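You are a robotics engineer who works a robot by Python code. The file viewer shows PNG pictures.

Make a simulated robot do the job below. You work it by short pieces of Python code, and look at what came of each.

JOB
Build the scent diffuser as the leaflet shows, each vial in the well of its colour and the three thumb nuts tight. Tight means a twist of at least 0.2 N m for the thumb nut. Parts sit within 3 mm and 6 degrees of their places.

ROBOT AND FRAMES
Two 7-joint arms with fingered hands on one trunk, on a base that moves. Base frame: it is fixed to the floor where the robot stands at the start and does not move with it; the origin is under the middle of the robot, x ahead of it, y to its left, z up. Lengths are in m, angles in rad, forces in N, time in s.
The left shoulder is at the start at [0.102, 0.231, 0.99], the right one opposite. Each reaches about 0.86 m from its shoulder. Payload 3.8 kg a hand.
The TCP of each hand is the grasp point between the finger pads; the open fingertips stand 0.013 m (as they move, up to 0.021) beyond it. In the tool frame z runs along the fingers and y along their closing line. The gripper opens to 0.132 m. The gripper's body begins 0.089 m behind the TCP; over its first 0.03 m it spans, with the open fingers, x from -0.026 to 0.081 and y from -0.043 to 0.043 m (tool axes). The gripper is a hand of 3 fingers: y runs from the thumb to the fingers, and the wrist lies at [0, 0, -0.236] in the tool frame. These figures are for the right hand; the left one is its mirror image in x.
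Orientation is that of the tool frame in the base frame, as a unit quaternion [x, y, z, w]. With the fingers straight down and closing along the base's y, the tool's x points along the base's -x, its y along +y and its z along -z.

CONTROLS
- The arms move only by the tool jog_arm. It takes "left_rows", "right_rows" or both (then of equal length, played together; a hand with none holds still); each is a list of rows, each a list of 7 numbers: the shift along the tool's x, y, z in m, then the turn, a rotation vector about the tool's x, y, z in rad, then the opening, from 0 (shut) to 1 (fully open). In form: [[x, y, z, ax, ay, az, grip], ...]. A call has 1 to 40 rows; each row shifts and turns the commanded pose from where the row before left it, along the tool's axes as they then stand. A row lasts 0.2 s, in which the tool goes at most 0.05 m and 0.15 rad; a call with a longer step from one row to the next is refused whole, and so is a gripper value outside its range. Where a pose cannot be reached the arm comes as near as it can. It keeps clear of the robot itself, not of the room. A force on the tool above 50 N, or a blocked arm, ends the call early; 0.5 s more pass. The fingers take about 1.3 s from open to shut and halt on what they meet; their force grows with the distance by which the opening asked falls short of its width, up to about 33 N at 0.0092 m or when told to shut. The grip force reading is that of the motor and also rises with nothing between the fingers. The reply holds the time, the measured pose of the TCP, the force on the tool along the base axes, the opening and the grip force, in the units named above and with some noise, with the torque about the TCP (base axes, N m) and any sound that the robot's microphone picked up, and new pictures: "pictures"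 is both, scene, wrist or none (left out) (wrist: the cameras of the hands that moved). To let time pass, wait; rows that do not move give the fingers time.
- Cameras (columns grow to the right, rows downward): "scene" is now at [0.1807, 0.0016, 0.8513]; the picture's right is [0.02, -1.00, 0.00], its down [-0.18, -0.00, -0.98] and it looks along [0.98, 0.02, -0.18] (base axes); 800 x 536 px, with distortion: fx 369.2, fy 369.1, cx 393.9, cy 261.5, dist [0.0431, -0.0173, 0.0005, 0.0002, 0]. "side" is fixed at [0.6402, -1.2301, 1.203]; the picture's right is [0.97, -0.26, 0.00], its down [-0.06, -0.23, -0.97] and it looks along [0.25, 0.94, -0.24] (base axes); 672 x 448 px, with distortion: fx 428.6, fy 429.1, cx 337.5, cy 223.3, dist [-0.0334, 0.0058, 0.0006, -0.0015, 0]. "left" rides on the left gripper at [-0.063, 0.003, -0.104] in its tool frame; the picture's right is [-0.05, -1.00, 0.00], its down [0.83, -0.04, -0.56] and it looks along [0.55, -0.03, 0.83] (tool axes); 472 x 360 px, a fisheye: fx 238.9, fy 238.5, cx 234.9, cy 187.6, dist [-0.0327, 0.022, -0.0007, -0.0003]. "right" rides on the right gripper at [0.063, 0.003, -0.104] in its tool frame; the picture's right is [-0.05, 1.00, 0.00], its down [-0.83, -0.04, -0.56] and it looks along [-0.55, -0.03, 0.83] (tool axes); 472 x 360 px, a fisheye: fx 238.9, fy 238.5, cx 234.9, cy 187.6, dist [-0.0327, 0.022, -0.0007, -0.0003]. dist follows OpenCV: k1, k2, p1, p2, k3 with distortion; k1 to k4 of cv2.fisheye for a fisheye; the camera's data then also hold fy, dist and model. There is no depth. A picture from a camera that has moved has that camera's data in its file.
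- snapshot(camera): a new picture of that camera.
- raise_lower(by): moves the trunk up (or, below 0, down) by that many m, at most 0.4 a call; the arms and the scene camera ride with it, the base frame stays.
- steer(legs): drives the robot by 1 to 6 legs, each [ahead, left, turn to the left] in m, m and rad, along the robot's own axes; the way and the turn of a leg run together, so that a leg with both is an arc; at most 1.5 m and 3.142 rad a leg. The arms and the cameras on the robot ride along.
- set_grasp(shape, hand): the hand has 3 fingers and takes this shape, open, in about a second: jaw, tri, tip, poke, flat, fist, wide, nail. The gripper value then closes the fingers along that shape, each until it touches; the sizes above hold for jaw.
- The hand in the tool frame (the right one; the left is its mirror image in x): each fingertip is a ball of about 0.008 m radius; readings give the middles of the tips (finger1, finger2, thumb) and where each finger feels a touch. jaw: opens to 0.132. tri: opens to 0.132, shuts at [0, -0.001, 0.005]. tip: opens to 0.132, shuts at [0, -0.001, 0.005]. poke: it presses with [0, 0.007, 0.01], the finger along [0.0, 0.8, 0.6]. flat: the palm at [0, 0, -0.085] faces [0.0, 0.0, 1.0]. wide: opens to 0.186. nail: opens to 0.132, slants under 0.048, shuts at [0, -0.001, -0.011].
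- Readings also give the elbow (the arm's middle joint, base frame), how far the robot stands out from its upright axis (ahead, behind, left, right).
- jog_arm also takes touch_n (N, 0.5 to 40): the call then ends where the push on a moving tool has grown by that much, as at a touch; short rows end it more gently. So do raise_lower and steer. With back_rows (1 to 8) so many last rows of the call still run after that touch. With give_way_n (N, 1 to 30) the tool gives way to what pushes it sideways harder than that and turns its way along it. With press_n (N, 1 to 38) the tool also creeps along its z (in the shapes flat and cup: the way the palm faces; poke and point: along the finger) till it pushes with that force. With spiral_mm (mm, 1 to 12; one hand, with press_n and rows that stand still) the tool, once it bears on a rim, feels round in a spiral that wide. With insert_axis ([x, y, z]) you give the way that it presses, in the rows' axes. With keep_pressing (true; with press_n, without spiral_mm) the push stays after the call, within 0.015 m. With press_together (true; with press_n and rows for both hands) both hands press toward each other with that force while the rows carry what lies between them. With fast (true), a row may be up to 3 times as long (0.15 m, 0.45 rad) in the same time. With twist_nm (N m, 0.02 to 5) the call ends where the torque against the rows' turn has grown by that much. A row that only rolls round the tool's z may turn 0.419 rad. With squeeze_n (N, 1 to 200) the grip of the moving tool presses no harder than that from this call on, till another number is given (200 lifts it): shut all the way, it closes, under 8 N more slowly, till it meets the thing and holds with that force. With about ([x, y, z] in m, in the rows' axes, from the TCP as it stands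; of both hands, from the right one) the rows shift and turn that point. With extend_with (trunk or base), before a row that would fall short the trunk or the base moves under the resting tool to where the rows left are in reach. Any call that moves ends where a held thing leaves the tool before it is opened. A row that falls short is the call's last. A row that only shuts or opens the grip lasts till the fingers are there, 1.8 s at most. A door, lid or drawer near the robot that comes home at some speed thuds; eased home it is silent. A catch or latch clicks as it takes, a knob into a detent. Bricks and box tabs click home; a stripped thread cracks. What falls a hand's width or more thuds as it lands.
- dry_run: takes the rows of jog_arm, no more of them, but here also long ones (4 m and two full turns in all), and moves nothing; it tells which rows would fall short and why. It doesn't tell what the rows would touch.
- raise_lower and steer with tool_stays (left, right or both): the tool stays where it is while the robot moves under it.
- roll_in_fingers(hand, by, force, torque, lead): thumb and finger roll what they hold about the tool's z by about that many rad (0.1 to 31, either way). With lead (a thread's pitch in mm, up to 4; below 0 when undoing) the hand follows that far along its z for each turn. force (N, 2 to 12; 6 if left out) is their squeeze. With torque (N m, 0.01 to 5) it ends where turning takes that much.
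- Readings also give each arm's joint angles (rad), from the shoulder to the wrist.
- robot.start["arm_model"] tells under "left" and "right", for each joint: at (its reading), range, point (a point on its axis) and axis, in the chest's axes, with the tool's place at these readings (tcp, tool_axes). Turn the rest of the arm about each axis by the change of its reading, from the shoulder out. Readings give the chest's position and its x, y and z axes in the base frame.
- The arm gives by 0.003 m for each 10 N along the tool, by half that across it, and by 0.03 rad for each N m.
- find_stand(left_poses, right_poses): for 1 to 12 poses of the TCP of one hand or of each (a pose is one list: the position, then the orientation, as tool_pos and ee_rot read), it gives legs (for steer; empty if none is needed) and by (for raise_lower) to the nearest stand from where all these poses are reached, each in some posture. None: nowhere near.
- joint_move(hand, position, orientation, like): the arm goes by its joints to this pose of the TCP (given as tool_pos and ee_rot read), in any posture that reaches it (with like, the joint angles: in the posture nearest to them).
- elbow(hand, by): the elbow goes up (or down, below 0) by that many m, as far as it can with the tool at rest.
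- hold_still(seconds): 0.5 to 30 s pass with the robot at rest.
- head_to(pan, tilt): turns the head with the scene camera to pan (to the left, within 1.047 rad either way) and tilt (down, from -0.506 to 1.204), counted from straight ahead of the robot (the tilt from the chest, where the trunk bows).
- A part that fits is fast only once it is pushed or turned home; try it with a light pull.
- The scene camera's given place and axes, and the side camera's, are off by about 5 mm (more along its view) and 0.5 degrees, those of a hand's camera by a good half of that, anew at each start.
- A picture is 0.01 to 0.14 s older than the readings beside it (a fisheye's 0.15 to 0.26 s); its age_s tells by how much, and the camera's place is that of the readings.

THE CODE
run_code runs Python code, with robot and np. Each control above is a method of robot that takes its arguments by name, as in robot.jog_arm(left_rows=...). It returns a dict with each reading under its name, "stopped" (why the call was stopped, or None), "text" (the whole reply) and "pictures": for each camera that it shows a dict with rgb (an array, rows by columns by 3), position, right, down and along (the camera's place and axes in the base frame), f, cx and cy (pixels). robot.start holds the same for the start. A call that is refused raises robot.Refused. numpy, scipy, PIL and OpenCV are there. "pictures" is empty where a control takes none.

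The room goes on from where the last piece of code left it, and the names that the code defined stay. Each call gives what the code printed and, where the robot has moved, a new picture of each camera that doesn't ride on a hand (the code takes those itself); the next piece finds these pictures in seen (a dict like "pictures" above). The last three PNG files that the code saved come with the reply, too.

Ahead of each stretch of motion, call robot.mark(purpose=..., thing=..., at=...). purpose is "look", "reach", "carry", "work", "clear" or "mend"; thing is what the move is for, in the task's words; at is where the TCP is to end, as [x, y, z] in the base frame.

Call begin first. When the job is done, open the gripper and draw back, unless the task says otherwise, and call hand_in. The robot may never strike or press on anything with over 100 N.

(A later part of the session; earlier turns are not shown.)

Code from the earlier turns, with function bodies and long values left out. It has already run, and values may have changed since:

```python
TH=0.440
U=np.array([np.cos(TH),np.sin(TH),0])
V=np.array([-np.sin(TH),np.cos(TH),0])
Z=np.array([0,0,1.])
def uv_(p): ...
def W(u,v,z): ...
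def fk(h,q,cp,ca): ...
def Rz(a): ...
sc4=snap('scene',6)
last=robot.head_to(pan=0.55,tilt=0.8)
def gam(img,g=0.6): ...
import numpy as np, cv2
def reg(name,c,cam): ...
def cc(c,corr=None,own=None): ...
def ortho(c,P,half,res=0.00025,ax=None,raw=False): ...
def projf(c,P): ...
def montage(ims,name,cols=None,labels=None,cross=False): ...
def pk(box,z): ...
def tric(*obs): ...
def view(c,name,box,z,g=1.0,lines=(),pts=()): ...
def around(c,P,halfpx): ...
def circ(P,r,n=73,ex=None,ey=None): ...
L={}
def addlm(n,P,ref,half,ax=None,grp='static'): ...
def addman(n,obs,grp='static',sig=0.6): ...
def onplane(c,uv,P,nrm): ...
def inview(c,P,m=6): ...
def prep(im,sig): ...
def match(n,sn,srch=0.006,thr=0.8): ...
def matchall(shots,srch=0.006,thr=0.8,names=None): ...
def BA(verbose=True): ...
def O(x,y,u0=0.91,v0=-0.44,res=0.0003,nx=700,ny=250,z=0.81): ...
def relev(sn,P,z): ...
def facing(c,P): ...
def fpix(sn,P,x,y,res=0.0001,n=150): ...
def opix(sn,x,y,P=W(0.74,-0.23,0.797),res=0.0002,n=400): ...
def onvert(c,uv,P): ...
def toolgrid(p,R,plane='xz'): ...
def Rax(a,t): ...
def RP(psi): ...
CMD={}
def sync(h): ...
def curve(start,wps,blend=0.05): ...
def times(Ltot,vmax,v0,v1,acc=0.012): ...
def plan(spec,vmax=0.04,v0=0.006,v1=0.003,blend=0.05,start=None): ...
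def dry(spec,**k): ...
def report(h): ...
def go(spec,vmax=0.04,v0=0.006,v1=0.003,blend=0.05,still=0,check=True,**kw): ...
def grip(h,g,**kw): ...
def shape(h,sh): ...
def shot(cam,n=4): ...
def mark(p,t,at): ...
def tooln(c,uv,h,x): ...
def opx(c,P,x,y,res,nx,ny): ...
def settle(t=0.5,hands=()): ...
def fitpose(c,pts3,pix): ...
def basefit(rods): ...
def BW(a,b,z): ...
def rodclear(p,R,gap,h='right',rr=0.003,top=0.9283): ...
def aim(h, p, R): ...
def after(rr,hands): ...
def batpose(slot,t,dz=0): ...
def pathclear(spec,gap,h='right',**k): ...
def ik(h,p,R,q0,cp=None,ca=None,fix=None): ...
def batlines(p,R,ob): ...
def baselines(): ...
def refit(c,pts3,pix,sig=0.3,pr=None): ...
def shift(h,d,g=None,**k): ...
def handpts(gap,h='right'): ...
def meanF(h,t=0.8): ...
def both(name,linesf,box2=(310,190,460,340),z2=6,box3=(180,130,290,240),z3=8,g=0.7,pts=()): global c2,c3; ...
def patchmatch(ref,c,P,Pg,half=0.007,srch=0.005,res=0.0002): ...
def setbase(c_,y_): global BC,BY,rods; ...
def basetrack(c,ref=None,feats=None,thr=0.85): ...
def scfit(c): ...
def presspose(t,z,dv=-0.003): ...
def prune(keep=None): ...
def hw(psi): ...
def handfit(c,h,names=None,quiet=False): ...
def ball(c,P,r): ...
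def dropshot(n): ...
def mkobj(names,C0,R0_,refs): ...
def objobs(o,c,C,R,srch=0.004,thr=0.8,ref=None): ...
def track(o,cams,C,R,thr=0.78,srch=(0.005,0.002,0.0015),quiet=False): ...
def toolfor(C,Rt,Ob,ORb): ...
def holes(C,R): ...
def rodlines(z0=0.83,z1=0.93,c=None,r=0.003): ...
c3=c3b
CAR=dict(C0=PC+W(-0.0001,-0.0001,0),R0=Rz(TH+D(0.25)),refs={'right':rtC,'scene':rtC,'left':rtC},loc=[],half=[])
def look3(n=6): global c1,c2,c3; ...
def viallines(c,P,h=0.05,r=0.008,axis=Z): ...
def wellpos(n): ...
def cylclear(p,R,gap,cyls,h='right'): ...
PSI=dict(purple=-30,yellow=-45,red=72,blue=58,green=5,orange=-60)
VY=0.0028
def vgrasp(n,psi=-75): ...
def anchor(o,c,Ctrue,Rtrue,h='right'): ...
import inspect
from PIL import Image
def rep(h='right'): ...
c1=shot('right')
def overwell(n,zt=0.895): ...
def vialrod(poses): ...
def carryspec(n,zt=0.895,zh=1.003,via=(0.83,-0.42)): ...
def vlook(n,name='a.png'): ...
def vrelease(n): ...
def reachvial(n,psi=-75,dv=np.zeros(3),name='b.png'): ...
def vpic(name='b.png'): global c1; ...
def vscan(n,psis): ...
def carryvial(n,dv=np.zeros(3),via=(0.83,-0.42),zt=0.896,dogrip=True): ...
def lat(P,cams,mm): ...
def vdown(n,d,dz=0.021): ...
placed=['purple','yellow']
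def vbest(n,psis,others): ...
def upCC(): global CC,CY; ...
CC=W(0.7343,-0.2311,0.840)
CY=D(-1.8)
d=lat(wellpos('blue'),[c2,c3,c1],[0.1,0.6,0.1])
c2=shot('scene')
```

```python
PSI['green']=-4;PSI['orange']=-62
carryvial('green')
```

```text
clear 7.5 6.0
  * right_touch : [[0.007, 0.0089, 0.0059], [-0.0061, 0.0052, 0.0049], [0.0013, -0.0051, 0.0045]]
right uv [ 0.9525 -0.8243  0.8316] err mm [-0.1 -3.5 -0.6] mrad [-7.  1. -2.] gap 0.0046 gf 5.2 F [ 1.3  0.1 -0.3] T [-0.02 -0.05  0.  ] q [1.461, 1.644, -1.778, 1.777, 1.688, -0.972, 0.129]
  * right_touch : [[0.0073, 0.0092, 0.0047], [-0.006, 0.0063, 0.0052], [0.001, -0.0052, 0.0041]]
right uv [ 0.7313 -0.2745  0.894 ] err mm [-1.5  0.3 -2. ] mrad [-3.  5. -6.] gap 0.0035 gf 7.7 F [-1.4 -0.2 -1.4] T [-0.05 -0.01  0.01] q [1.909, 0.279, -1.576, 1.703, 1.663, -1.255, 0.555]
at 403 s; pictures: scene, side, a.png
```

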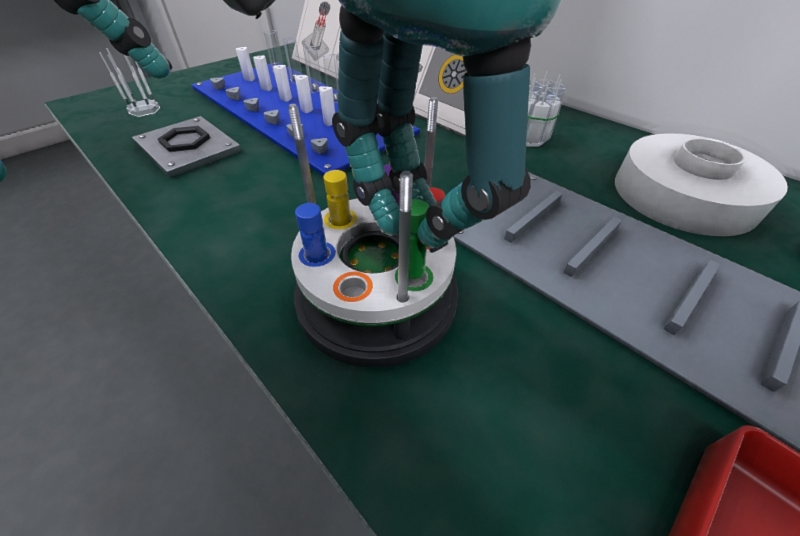

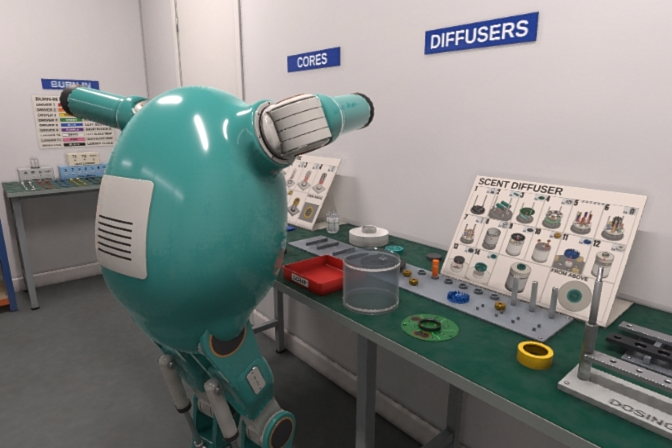

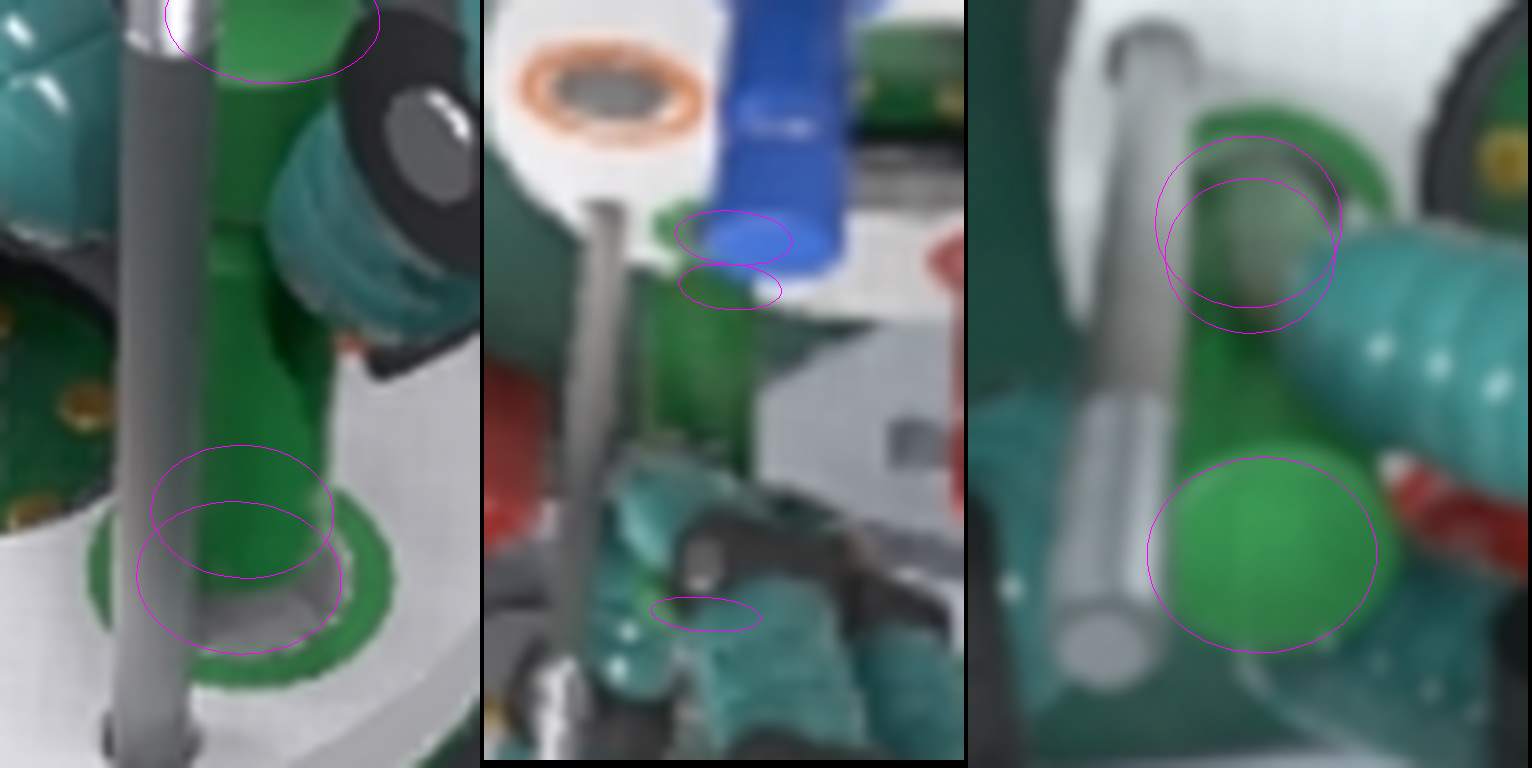

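```python
def hs(ims,name):
    H=max(i.shape[0] for i in ims)
    Image.fromarray(np.hstack([np.pad(i,((0,H-i.shape[0]),(0,4),(0,0))) for i in ims])).save(name)
w=wellpos('green');p,R=CMD['right'];top=p+R@[0,VY,-0.002]
bot=top-Z*0.051-U*0.003-V*0.001
ls=[circ(top-Z*0.001+V*0.0005,0.008),circ(bot,0.008),circ(w,0.0125)]
x2,y2=projf(c2,w+Z*0.015).ravel();x3,y3=projf(c3,w+Z*0.015).ravel()
hs([view(c2,None,(int(x2-30),int(y2-40),int(x2+30),int(y2+40)),11,0.7,lines=ls),view(c3,None,(int(x3-22),int(y3-25),int(x3+22),int(y3+30)),16,0.7,lines=ls)],'a.png')
```

```text
at 403 s; pictures: a.png
```

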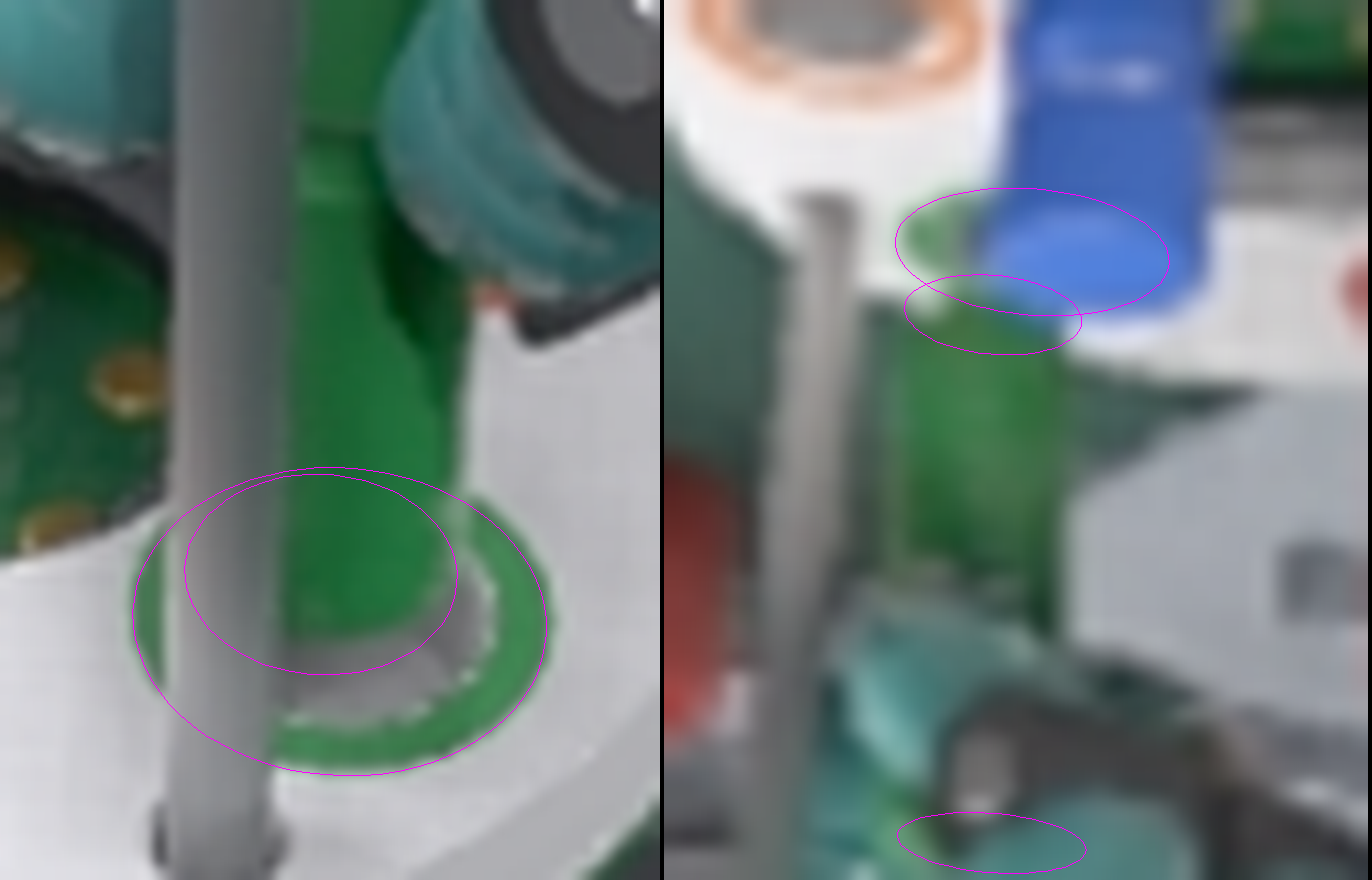

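```python
p,R=CMD['right'];d=U*0.003+V*0.0009
go({'right':[(p+d-Z*0.002,R,0),(p+d-Z*0.010,R,0),(p+d*0.5-Z*0.0195,R,0)]},vmax=0.002,v0=0.001,v1=0.001,blend=0.0005,touch_n=2.5)
print(last['stopped']);vlook('green')
```

```text
* right_touch : [[0.0066, 0.0091, 0.0064], [-0.0056, 0.0044, 0.0041], [0.0011, -0.0052, 0.0038]]
right uv [ 0.7337 -0.2744  0.874 ] err mm [-0.6 -0.  -2.5] mrad [-3.  5. -6.] gap 0.0043 gf 5.9 F [ 1.2  0.3 -0.4] T [ 0.02 -0.01 -0.01] q [1.878, 0.262, -1.6, 1.684, 1.63, -1.236, 0.553]
None
at 413 s; pictures: scene, side, a.png
```

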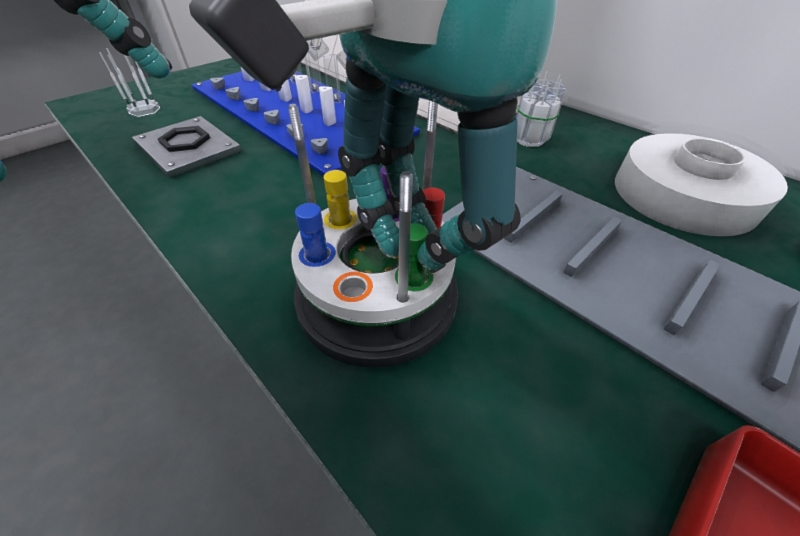

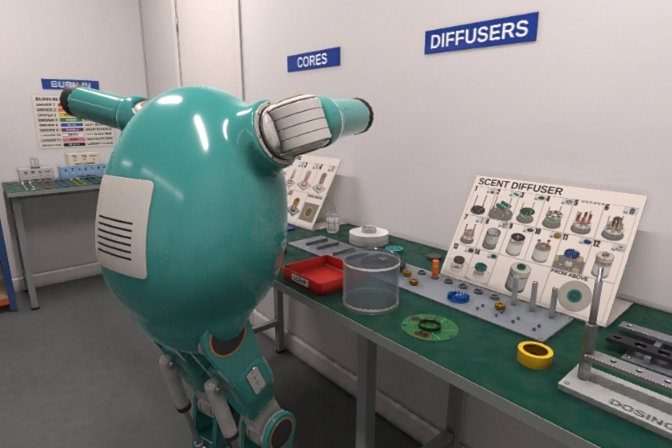

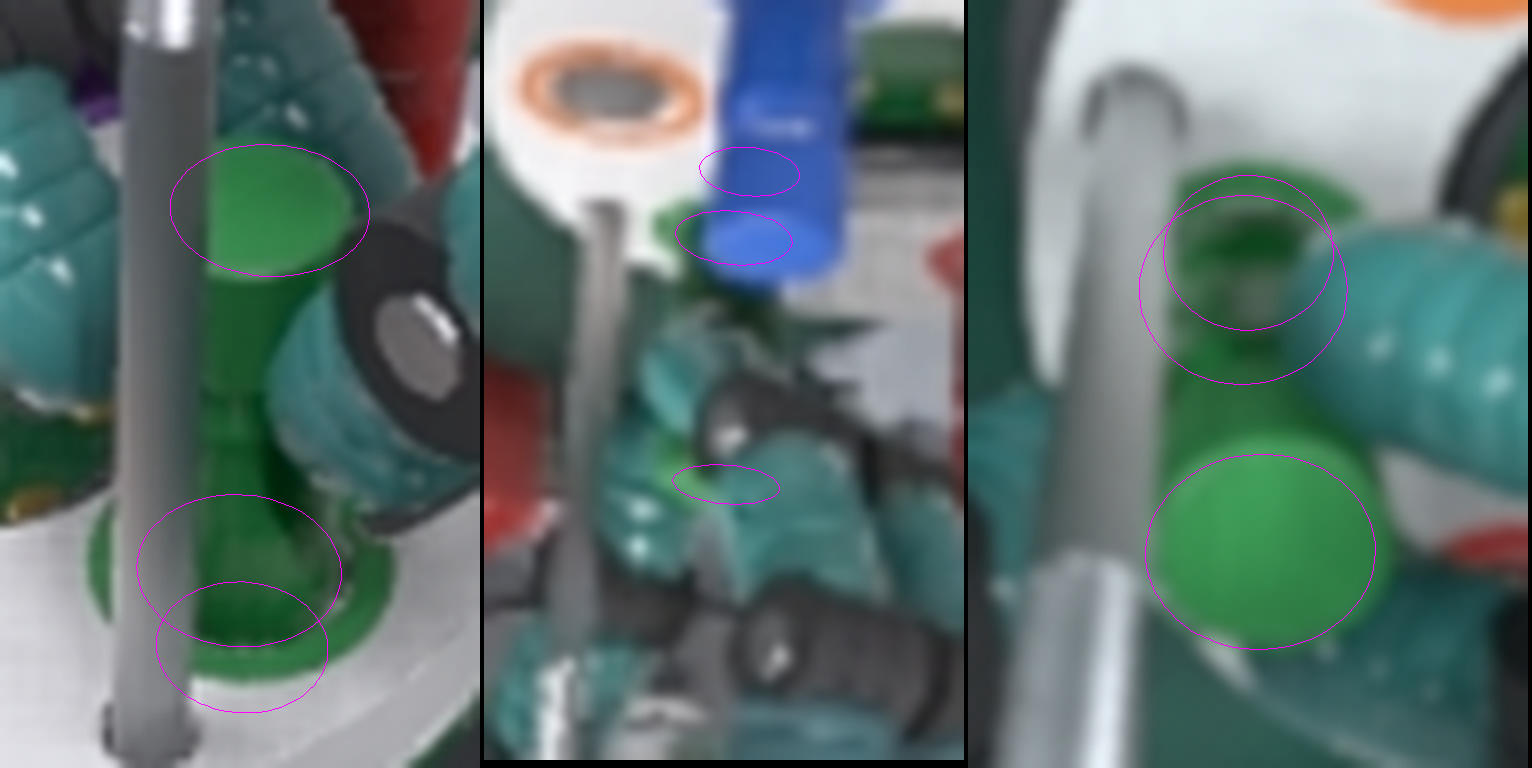

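```python
placed.append('green')
vrelease('green')
reachvial('orange',psi=-62,dv=U*0.0011+V*0.0003-Z*0.001)
c2=shot('scene');print(uv_(track(CAR,[c2],CC,Rz(TH+CY),quiet=True)[0]))
```

```text
[(np.float64(34.0), [0.012, 0.044, -0.047]), (np.float64(23.0), [-0.012, 0.044, -0.047]), (np.float64(10.3), [0.0, -0.018, 0.003])]
right uv [ 0.7336 -0.2745  0.8743] err mm [-0.8 -0.1 -2.2] mrad [-3.  5. -6.] gap 0.0193 gf 0.1 F [-0.4 -0.  -0.3] T [ 0.03 -0.01  0.01] q [1.878, 0.262, -1.6, 1.684, 1.632, -1.236, 0.553]
clear (22, np.float64(10.3))
right uv [ 0.951  -0.7342  0.8304] err mm [-1.  -0.9 -1.8] mrad [-7.  4.  6.] gap 0.0267 gf 0.0 F [-0.2  0.3  0.2] T [ 0.02 -0.02 -0.03] q [1.518, 1.504, -1.74, 1.871, 1.6, -1.03, 0.436]
[ 0.7343 -0.2309  0.8401]
at 422 s; pictures: scene, side, b.png
```

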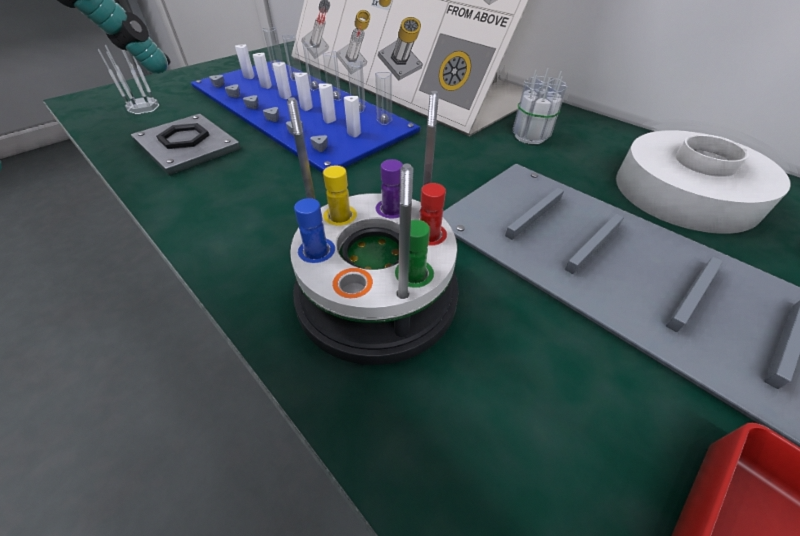

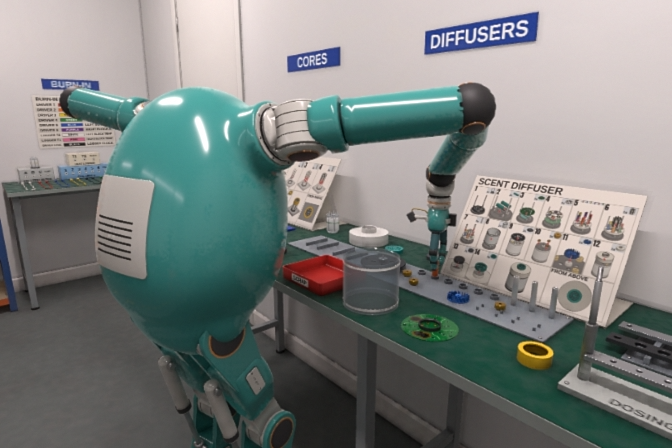

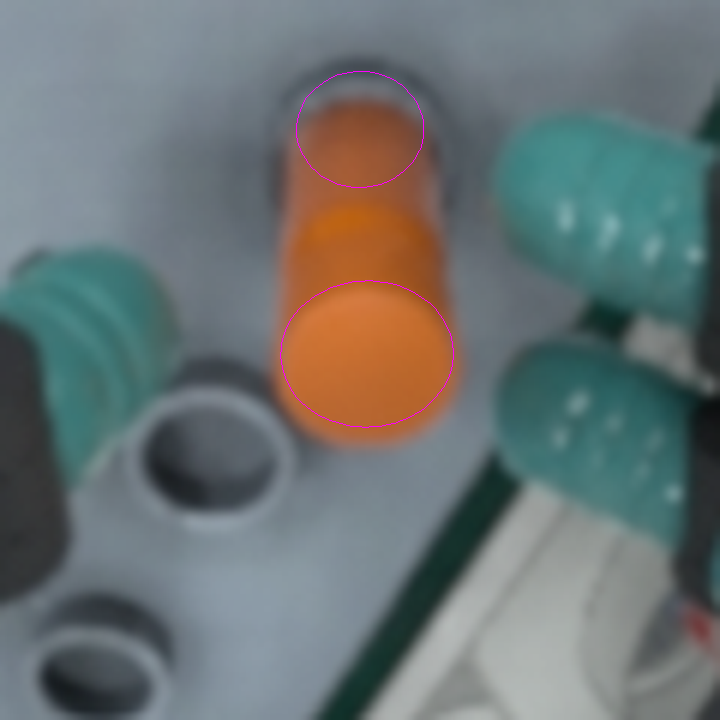

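```python
carryvial('orange',via=(0.83,-0.38),dv=-U*0.0003)
```

```text
clear 22.8 11.1
  * right_touch : [[0.0058, 0.0059, 0.0044], [-0.0069, 0.0071, 0.0047], [-0.0006, -0.0057, 0.0037]]
right uv [ 0.951  -0.7342  0.8305] err mm [-1.  -0.9 -1.7] mrad [-7.  4.  6.] gap 0.007 gf 8.0 F [0.4 0.3 0.4] T [-0.    0.01  0.02] q [1.518, 1.504, -1.74, 1.871, 1.6, -1.03, 0.436]
  * right_touch : [[0.0062, 0.0062, 0.0048], [-0.007, 0.0061, 0.0053], [0.0005, -0.006, 0.0039]]
right uv [ 0.6956 -0.2515  0.8927] err mm [ 0.2  0.2 -3.3] mrad [-6.  3. -3.] gap 0.0055 gf 8.1 F [-0.1 -0.  -0.5] T [-0.01  0.02  0.01] q [2.004, 0.171, -1.613, 1.662, 1.728, -1.197, 1.63]
at 436 s; pictures: scene, side, a.png
```

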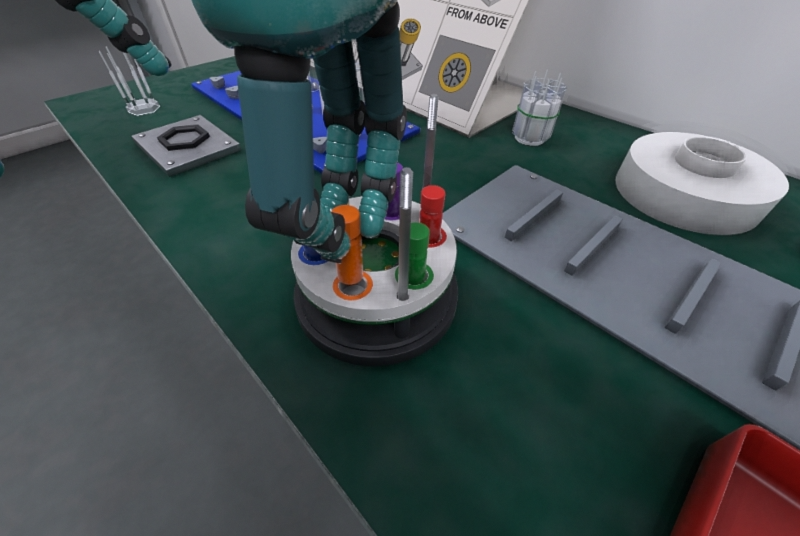

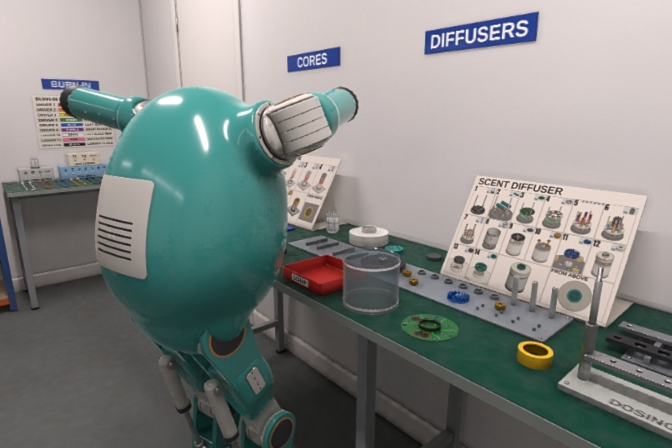

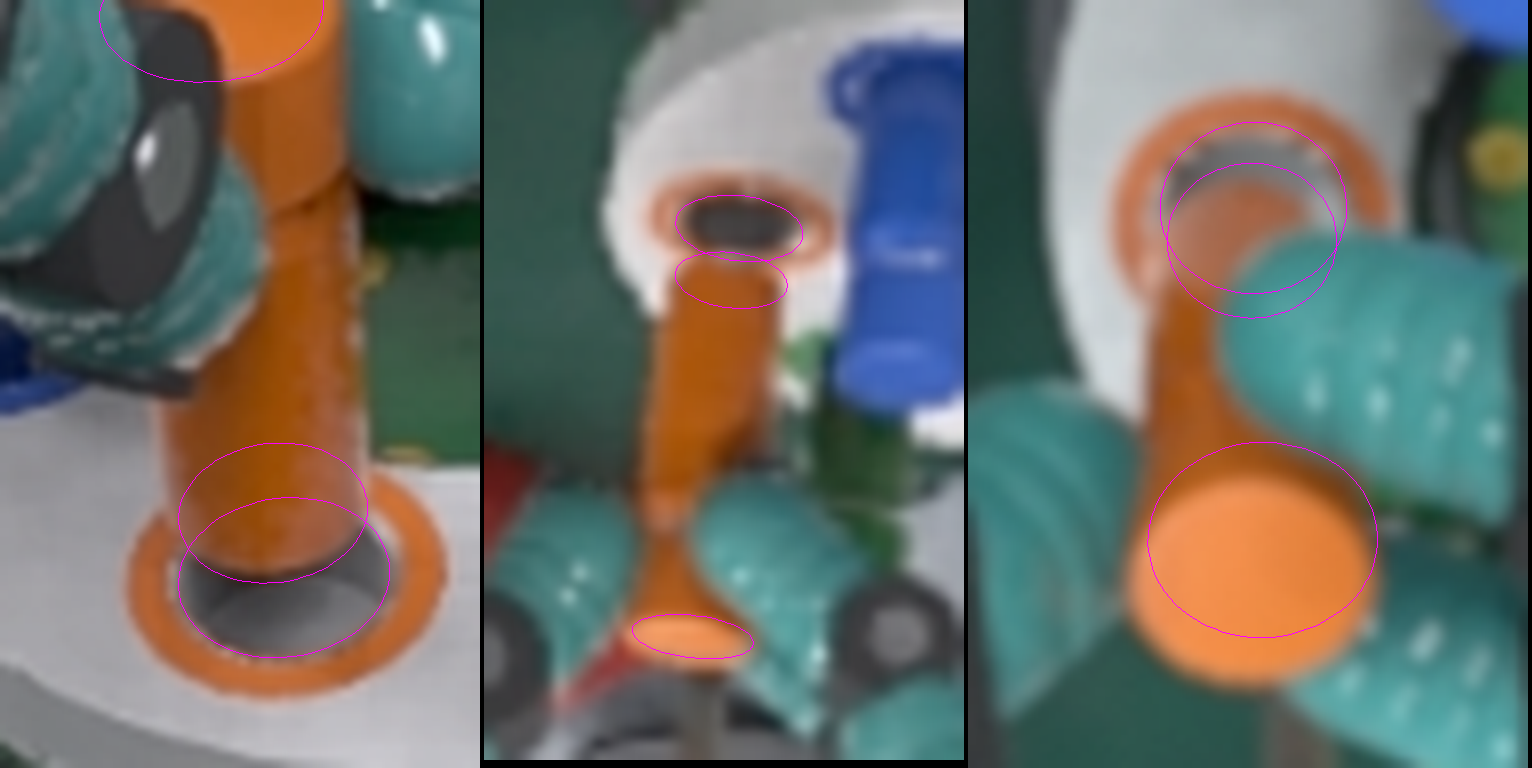

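```python
d=lat(wellpos('orange'),[c2,c3,c1],[0.9,1.4,1.3])
vdown('orange',d,0.0215)
```

```text
dirs [[0.99, -0.15], [0.59, 0.8], [0.61, 0.79]] d mm [1.05 0.9 ]
  * right_touch : [[0.0059, 0.006, 0.0049], [-0.0063, 0.0063, 0.0052], [0.0001, -0.0066, 0.004]]
right uv [ 0.6971 -0.2516  0.8739] err mm [ 0.4 -0.2 -0.6] mrad [-7.  1. -3.] gap 0.0054 gf 7.9 F [ 0.1 -0.4  3.7] T [ 0.05  0.01 -0.02] q [1.979, 0.148, -1.653, 1.644, 1.703, -1.162, 1.63]
stopped None
at 446 s; pictures: scene, side, a.png
```

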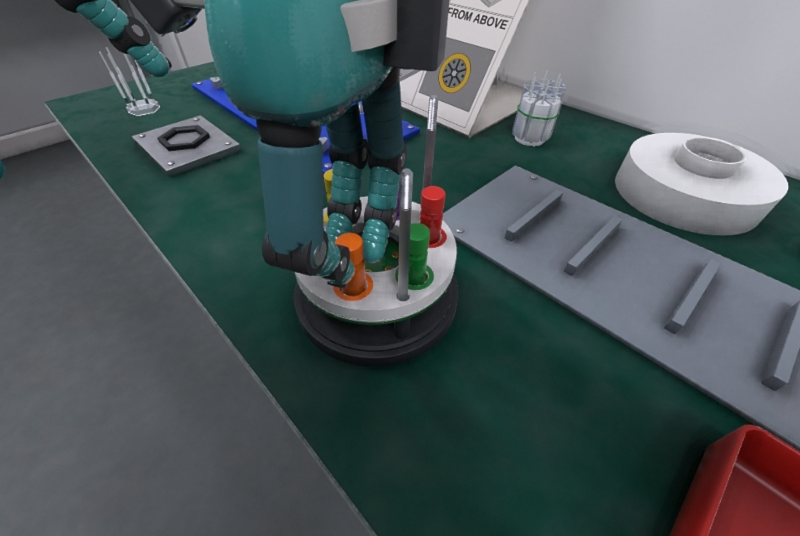

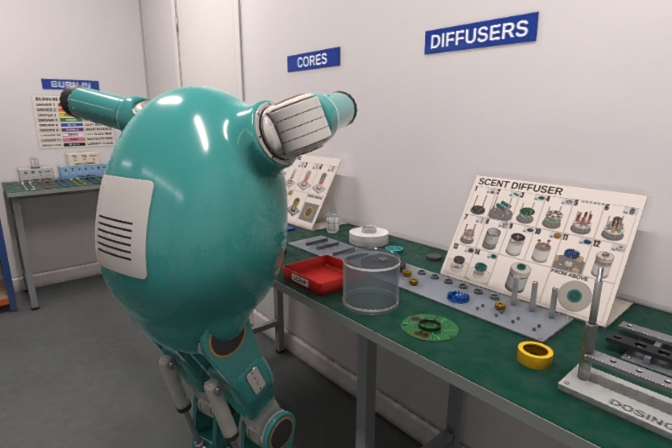

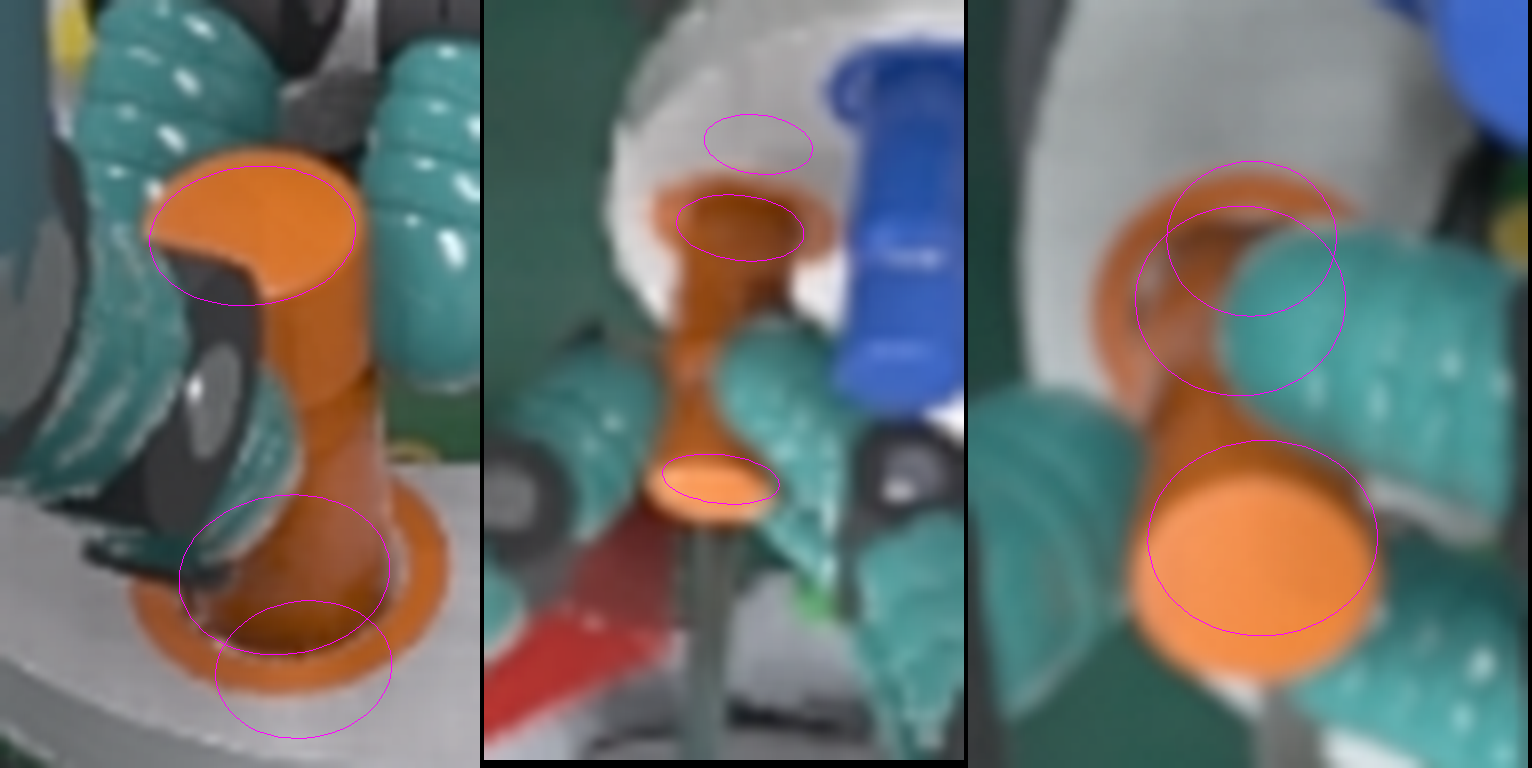

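```python
c2=shot('scene',8)
view(c2,'a.png',(495,60,585,160),9,0.9)
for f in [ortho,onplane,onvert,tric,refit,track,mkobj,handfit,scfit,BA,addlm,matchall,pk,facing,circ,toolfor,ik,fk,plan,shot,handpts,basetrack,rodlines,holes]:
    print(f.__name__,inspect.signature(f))
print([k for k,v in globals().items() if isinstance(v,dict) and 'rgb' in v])
print(list(L.keys()))
```

```text
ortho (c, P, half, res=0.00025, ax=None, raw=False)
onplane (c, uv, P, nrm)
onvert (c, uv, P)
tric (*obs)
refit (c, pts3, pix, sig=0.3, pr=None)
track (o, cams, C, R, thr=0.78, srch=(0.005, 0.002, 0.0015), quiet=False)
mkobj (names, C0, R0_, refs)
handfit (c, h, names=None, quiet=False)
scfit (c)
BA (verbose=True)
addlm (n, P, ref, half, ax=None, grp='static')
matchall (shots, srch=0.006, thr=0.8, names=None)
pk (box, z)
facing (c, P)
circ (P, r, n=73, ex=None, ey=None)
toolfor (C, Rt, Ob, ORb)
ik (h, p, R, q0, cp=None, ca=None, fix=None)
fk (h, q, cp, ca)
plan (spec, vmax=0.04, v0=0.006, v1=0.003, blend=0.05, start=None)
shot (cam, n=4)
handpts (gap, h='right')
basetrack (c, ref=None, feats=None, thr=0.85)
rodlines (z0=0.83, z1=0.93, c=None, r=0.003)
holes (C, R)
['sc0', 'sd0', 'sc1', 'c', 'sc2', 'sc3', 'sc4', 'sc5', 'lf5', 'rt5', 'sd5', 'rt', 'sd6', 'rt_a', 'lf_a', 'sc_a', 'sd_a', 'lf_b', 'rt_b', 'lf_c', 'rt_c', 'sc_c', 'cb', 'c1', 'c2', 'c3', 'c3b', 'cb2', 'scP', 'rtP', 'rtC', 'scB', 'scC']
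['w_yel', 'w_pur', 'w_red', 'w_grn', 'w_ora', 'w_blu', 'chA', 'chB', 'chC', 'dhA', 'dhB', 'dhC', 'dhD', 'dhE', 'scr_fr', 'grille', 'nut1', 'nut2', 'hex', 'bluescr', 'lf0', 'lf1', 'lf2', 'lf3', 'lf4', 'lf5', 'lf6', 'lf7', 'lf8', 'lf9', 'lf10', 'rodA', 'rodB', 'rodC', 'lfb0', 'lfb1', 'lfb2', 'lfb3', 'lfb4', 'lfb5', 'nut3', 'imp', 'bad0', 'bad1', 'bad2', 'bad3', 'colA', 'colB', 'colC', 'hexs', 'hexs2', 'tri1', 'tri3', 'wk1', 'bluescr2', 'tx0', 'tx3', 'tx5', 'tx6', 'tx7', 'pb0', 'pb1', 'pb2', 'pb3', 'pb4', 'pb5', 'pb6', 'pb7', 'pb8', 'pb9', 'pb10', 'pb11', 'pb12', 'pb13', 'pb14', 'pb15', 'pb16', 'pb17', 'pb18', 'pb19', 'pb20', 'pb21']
at 452 s; pictures: a.png
```

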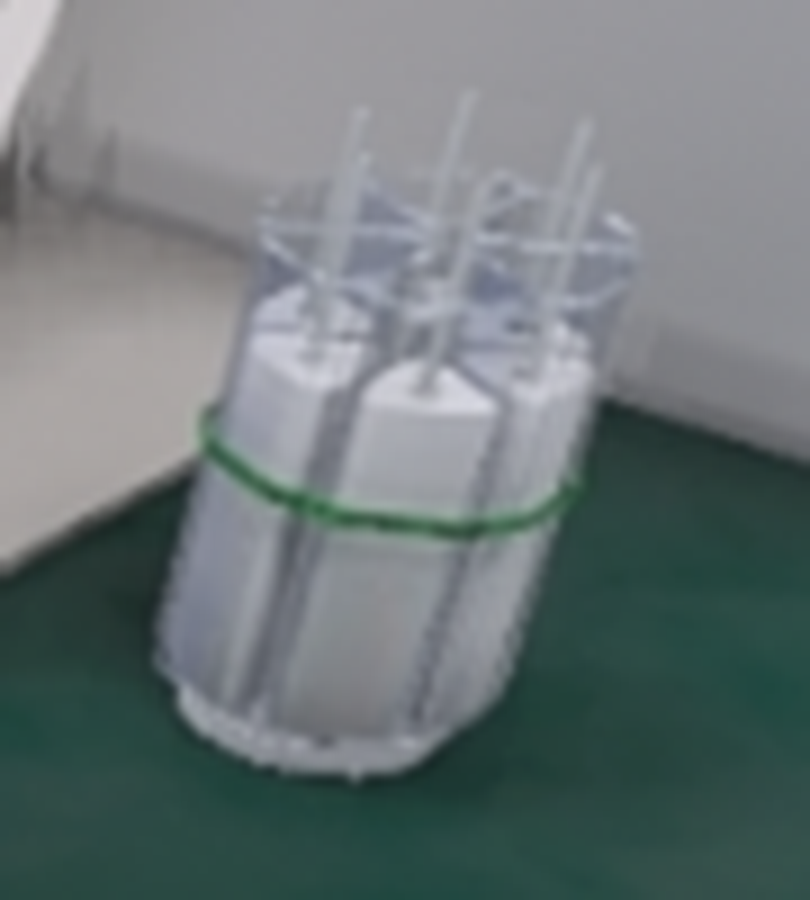

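```python
up_=W(1.145,0,1.043)-W(1.011,0,0.781);up_/=np.linalg.norm(up_)
Pl=W(1.078,-0.92,0.912)
for nm in ['sc2','sc3','sc4','sc5','rt5','rt_c','rtP','rtC']:
    c=globals()[nm];print(nm,uv_(cc(c)['position']).round(3),projf(c,Pl).round())
def rect(c,P,ex,ey,hw,hh,res):
    xs=np.arange(-hw,hw,res);ys=np.arange(hh,-hh,-res);X,Y=np.meshgrid(xs,ys)
    Q=P+X.reshape(-1,1)*ex+Y.reshape(-1,1)*ey;px=projf(c,Q).reshape(X.shape+(2,)).astype(np.float32)
    import cv2
    return cv2.remap(np.ascontiguousarray(c['rgb']).astype(np.uint8),px[...,0],px[...,1],cv2.INTER_CUBIC)
Image.fromarray(rect(sc4,Pl,-V,up_,0.22,0.155,0.00028)).save('a.png')
```

```text
sc2 [ 0.522 -0.447  1.077] [[933. 341.]]
sc3 [ 0.644 -0.414  1.077] [[1124.  398.]]
sc4 [ 0.635 -0.486  1.048] [[485. 155.]]
sc5 [ 0.609 -0.381  1.022] [[9894. 1964.]]
rt5 [ 0.754 -0.547  1.209] [[ 33. 203.]]
rt_c [ 0.882 -0.865  0.986] [[515. 182.]]
rtP [ 0.865 -0.251  0.939] [[113. 392.]]
rtC [ 0.868 -0.393  0.948] [[135. 394.]]
at 452 s; pictures: a.png
```

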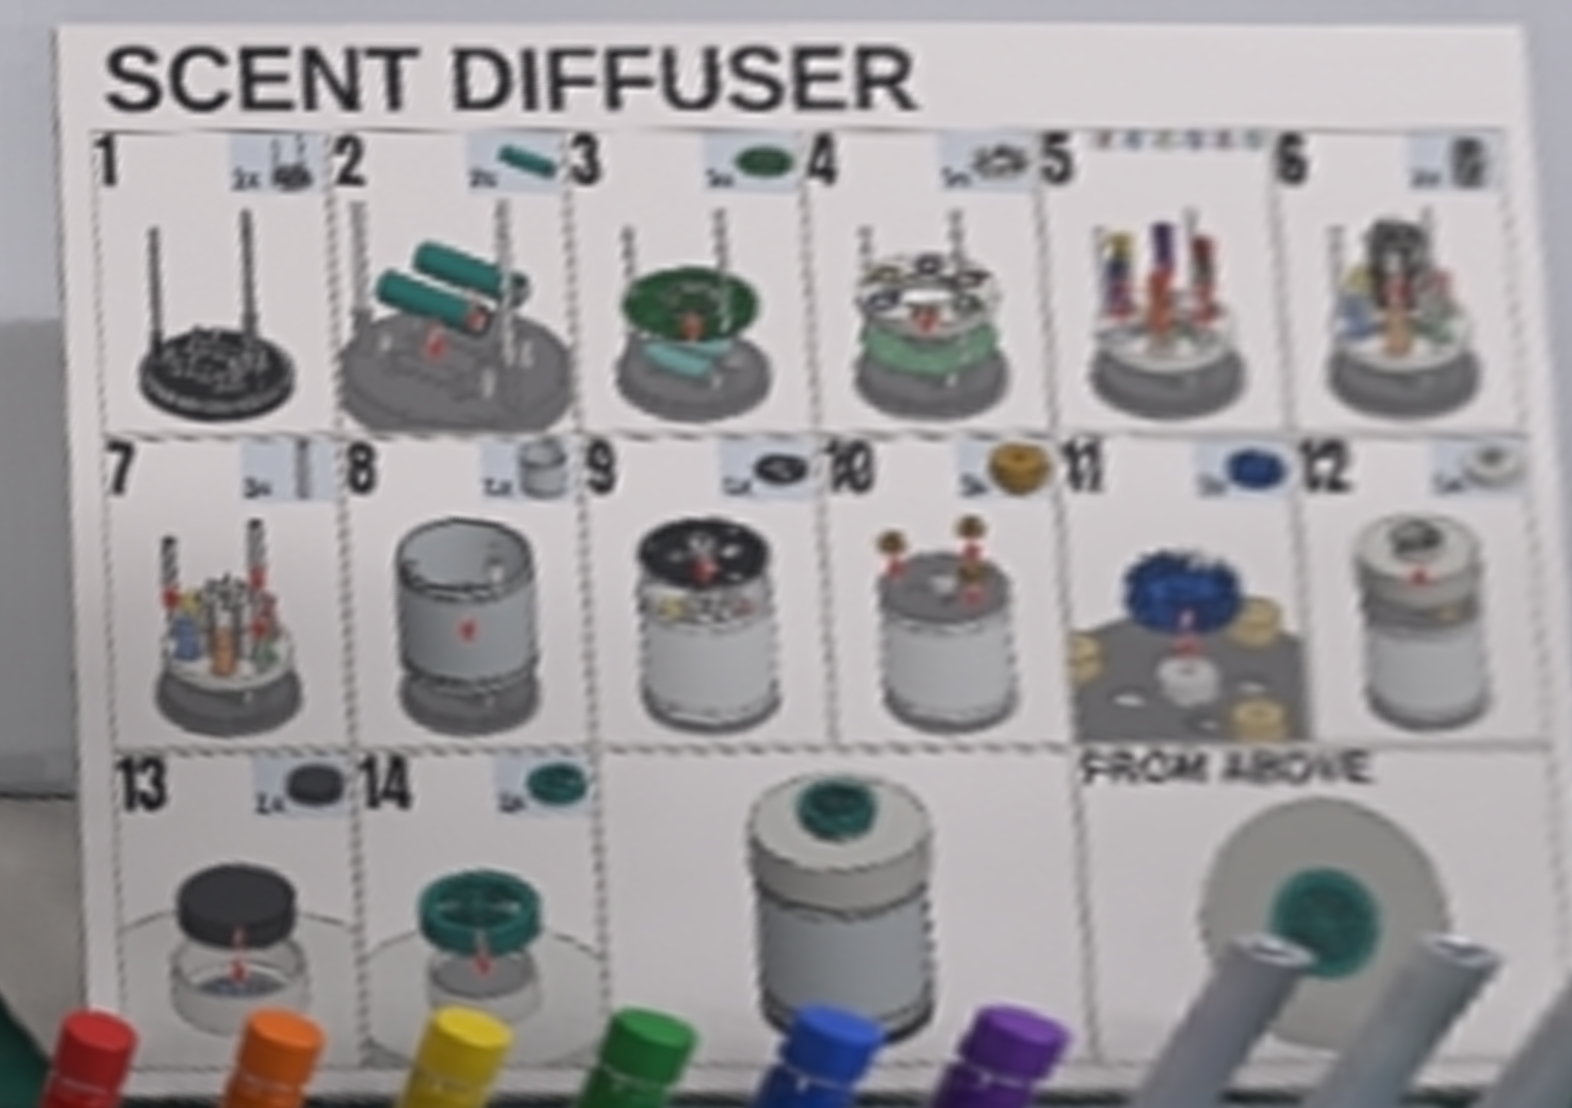

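```python
import json,glob
fs=sorted(glob.glob('pics/*_right.json'),key=lambda s:int(s.split('/')[1].split('_')[0]))
print(len(fs));print(open(fs[-1]).read()[:600])
def Lp(x,y): return Pl+(-V)*(x*0.00028-0.22)+up_*(0.155-y*0.00028)
P6=Lp(1400,300);P7=Lp(225,630)
print(uv_(P6),uv_(P7))
print({k:type(v) for k,v in c1.items()})
```

```text
187
{"position": [0.6884, 0.1112, 0.9771], "right": [0.6424, 0.7664, -0.0046], "down": [0.6373, -0.5309, 0.5585], "along": [0.4256, -0.3617, -0.8294], "f": 238.9, "cx": 234.9, "cy": 187.6, "fy": 238.5, "dist": [-0.0327, 0.022, -0.0007, -0.0003], "model": "fisheye", "age_s": 0.176}
[ 1.1103 -1.092   0.9752] [ 1.0683 -0.763   0.8929]
{'position': <class 'numpy.ndarray'>, 'right': <class 'numpy.ndarray'>, 'down': <class 'numpy.ndarray'>, 'along': <class 'numpy.ndarray'>, 'f': <class 'float'>, 'cx': <class 'float'>, 'cy': <class 'float'>, 'fy': <class 'float'>, 'dist': <class 'numpy.ndarray'>, 'model': <class 'str'>, 'age_s': <class 'float'>, 'rgb': <class 'numpy.ndarray'>, 'rr': <class 'dict'>, 'cam': <class 'str'>, 'name': <class 'str'>, 'own': <class 'numpy.ndarray'>, 'tool': <class 'dict'>, 'tips': <class 'dict'>}
at 452 s; pictures: none, as the robot has not moved
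```

```python
def loadc(f):
    j=json.load(open(f));c=dict(c1)
    for k_ in ['position','right','down','along']: c[k_]=np.array(j[k_])
    c['own']=np.zeros(6) if c1['own'].shape==(6,) else c1['own']*0
    c['rgb']=np.array(Image.open(f[:-4]+'png').convert('RGB'));return c
res=[]
for f in fs:
    try:c=loadc(f)
    except Exception as e: continue
    for nm,P in (('6',P6),('7',P7)):
        a=projf(c,np.array([P,P+V*0.01,P+up_*0.01]))
        if (P-c['position'])@c['along']>0 and 15<a[0,0]<457 and 15<a[0,1]<345 and np.hypot(*(a[0]-[235,187]))<255:
            res.append((nm,round(float(abs(np.cross(a[1]-a[0],a[2]-a[0])))**0.5,1),f,a[0].round().tolist()))
for nm in '67':
    rr=sorted([r for r in res if r[0]==nm],key=lambda r:-r[1]);print(rr[:14:2])
```

```text
[('6', 1.5, 'pics/328_right.json', [335.0, 338.0]), ('6', 1.5, 'pics/330_right.json', [335.0, 338.0])]
[('7', 13.6, 'pics/956_right.json', [380.0, 330.0]), ('7', 13.6, 'pics/958_right.json', [380.0, 330.0]), ('7', 4.6, 'pics/219_right.json', [93.0, 209.0]), ('7', 4.6, 'pics/221_right.json', [93.0, 209.0]), ('7', 4.6, 'pics/232_right.json', [93.0, 209.0]), ('7', 3.2, 'pics/921_right.json', [42.0, 328.0]), ('7', 3.2, 'pics/923_right.json', [42.0, 328.0])]
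at 452 s; pictures: none, as the robot has not moved
```

```python
c=loadc('pics/956_right.json')
c_2=loadc('pics/958_right.json');c['rgb']=((c['rgb'].astype(float)+c_2['rgb'])/2).astype(np.uint8)
hs([rect(c,P7,-V,up_,0.04,0.045,0.00015),rect(sc4,P7,-V,up_,0.035,0.045,0.00015),rect(sc4,P6,-V,up_,0.035,0.045,0.00015)],'a.png')
```

```text
at 452 s; pictures: a.png
```

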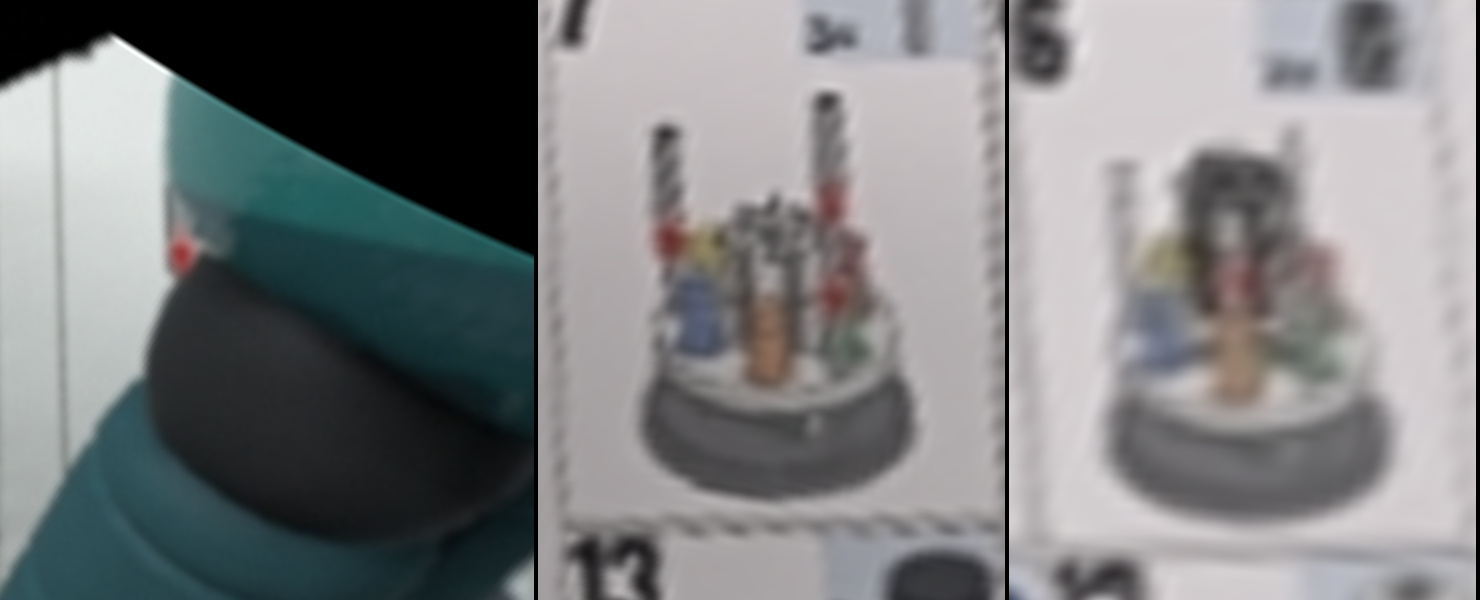

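```python
K0=W(1.0616,-0.168,0.7805)
def hexl(P,Rv,yaw,z):
    a=TH+yaw+np.arange(7)*np.pi/3
    pts=np.stack([P[0]+Rv*np.cos(a),P[1]+Rv*np.sin(a),np.full(7,z)],1)
    return np.vstack([np.linspace(pts[i],pts[i+1],6) for i in range(6)])
ims=[]
for nm in ['c2','sc2','sc3','sc5','scC','lf5','lf_c','rt5','rtP','rtC','rt_a','lf_a','lf_b']:
    c=globals()[nm];a=projf(c,np.array([K0+Z*0.035,K0+Z*0.075]));print(nm,uv_(cc(c)['position']).round(3),a.round().tolist(),c['rgb'].shape)
```

```text
c2 [ 0.61  -0.381  1.022] [[537.0, 111.0], [547.0, 77.0]] (536, 800, 3)
sc2 [ 0.522 -0.447  1.077] [[323.0, 349.0], [323.0, 327.0]] (536, 800, 3)
sc3 [ 0.644 -0.414  1.077] [[304.0, 388.0], [303.0, 361.0]] (536, 800, 3)
sc5 [ 0.609 -0.381  1.022] [[537.0, 111.0], [547.0, 77.0]] (536, 800, 3)
scC [ 0.61  -0.381  1.023] [[537.0, 112.0], [546.0, 78.0]] (536, 800, 3)
lf5 [ 0.877 -0.21   1.213] [[245.0, -54.0], [246.0, -64.0]] (360, 472, 3)
lf_c [ 0.568 -0.01   1.002] [[363.0, 232.0], [366.0, 249.0]] (360, 472, 3)
rt5 [ 0.754 -0.547  1.209] [[357.0, 226.0], [363.0, 237.0]] (360, 472, 3)
rtP [ 0.865 -0.251  0.939] [[461.0, 179.0], [490.0, 206.0]] (360, 472, 3)
rtC [ 0.868 -0.393  0.948] [[527.0, 86.0], [559.0, 99.0]] (360, 472, 3)
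rt_a [ 0.882 -0.865  0.986] [[339.0, -300.0], [346.0, -316.0]] (360, 472, 3)
lf_a [ 0.567 -0.011  1.001] [[362.0, 232.0], [366.0, 249.0]] (360, 472, 3)
lf_b [ 0.567 -0.011  1.001] [[362.0, 232.0], [366.0, 249.0]] (360, 472, 3)
at 452 s; pictures: none, as the robot has not moved
```

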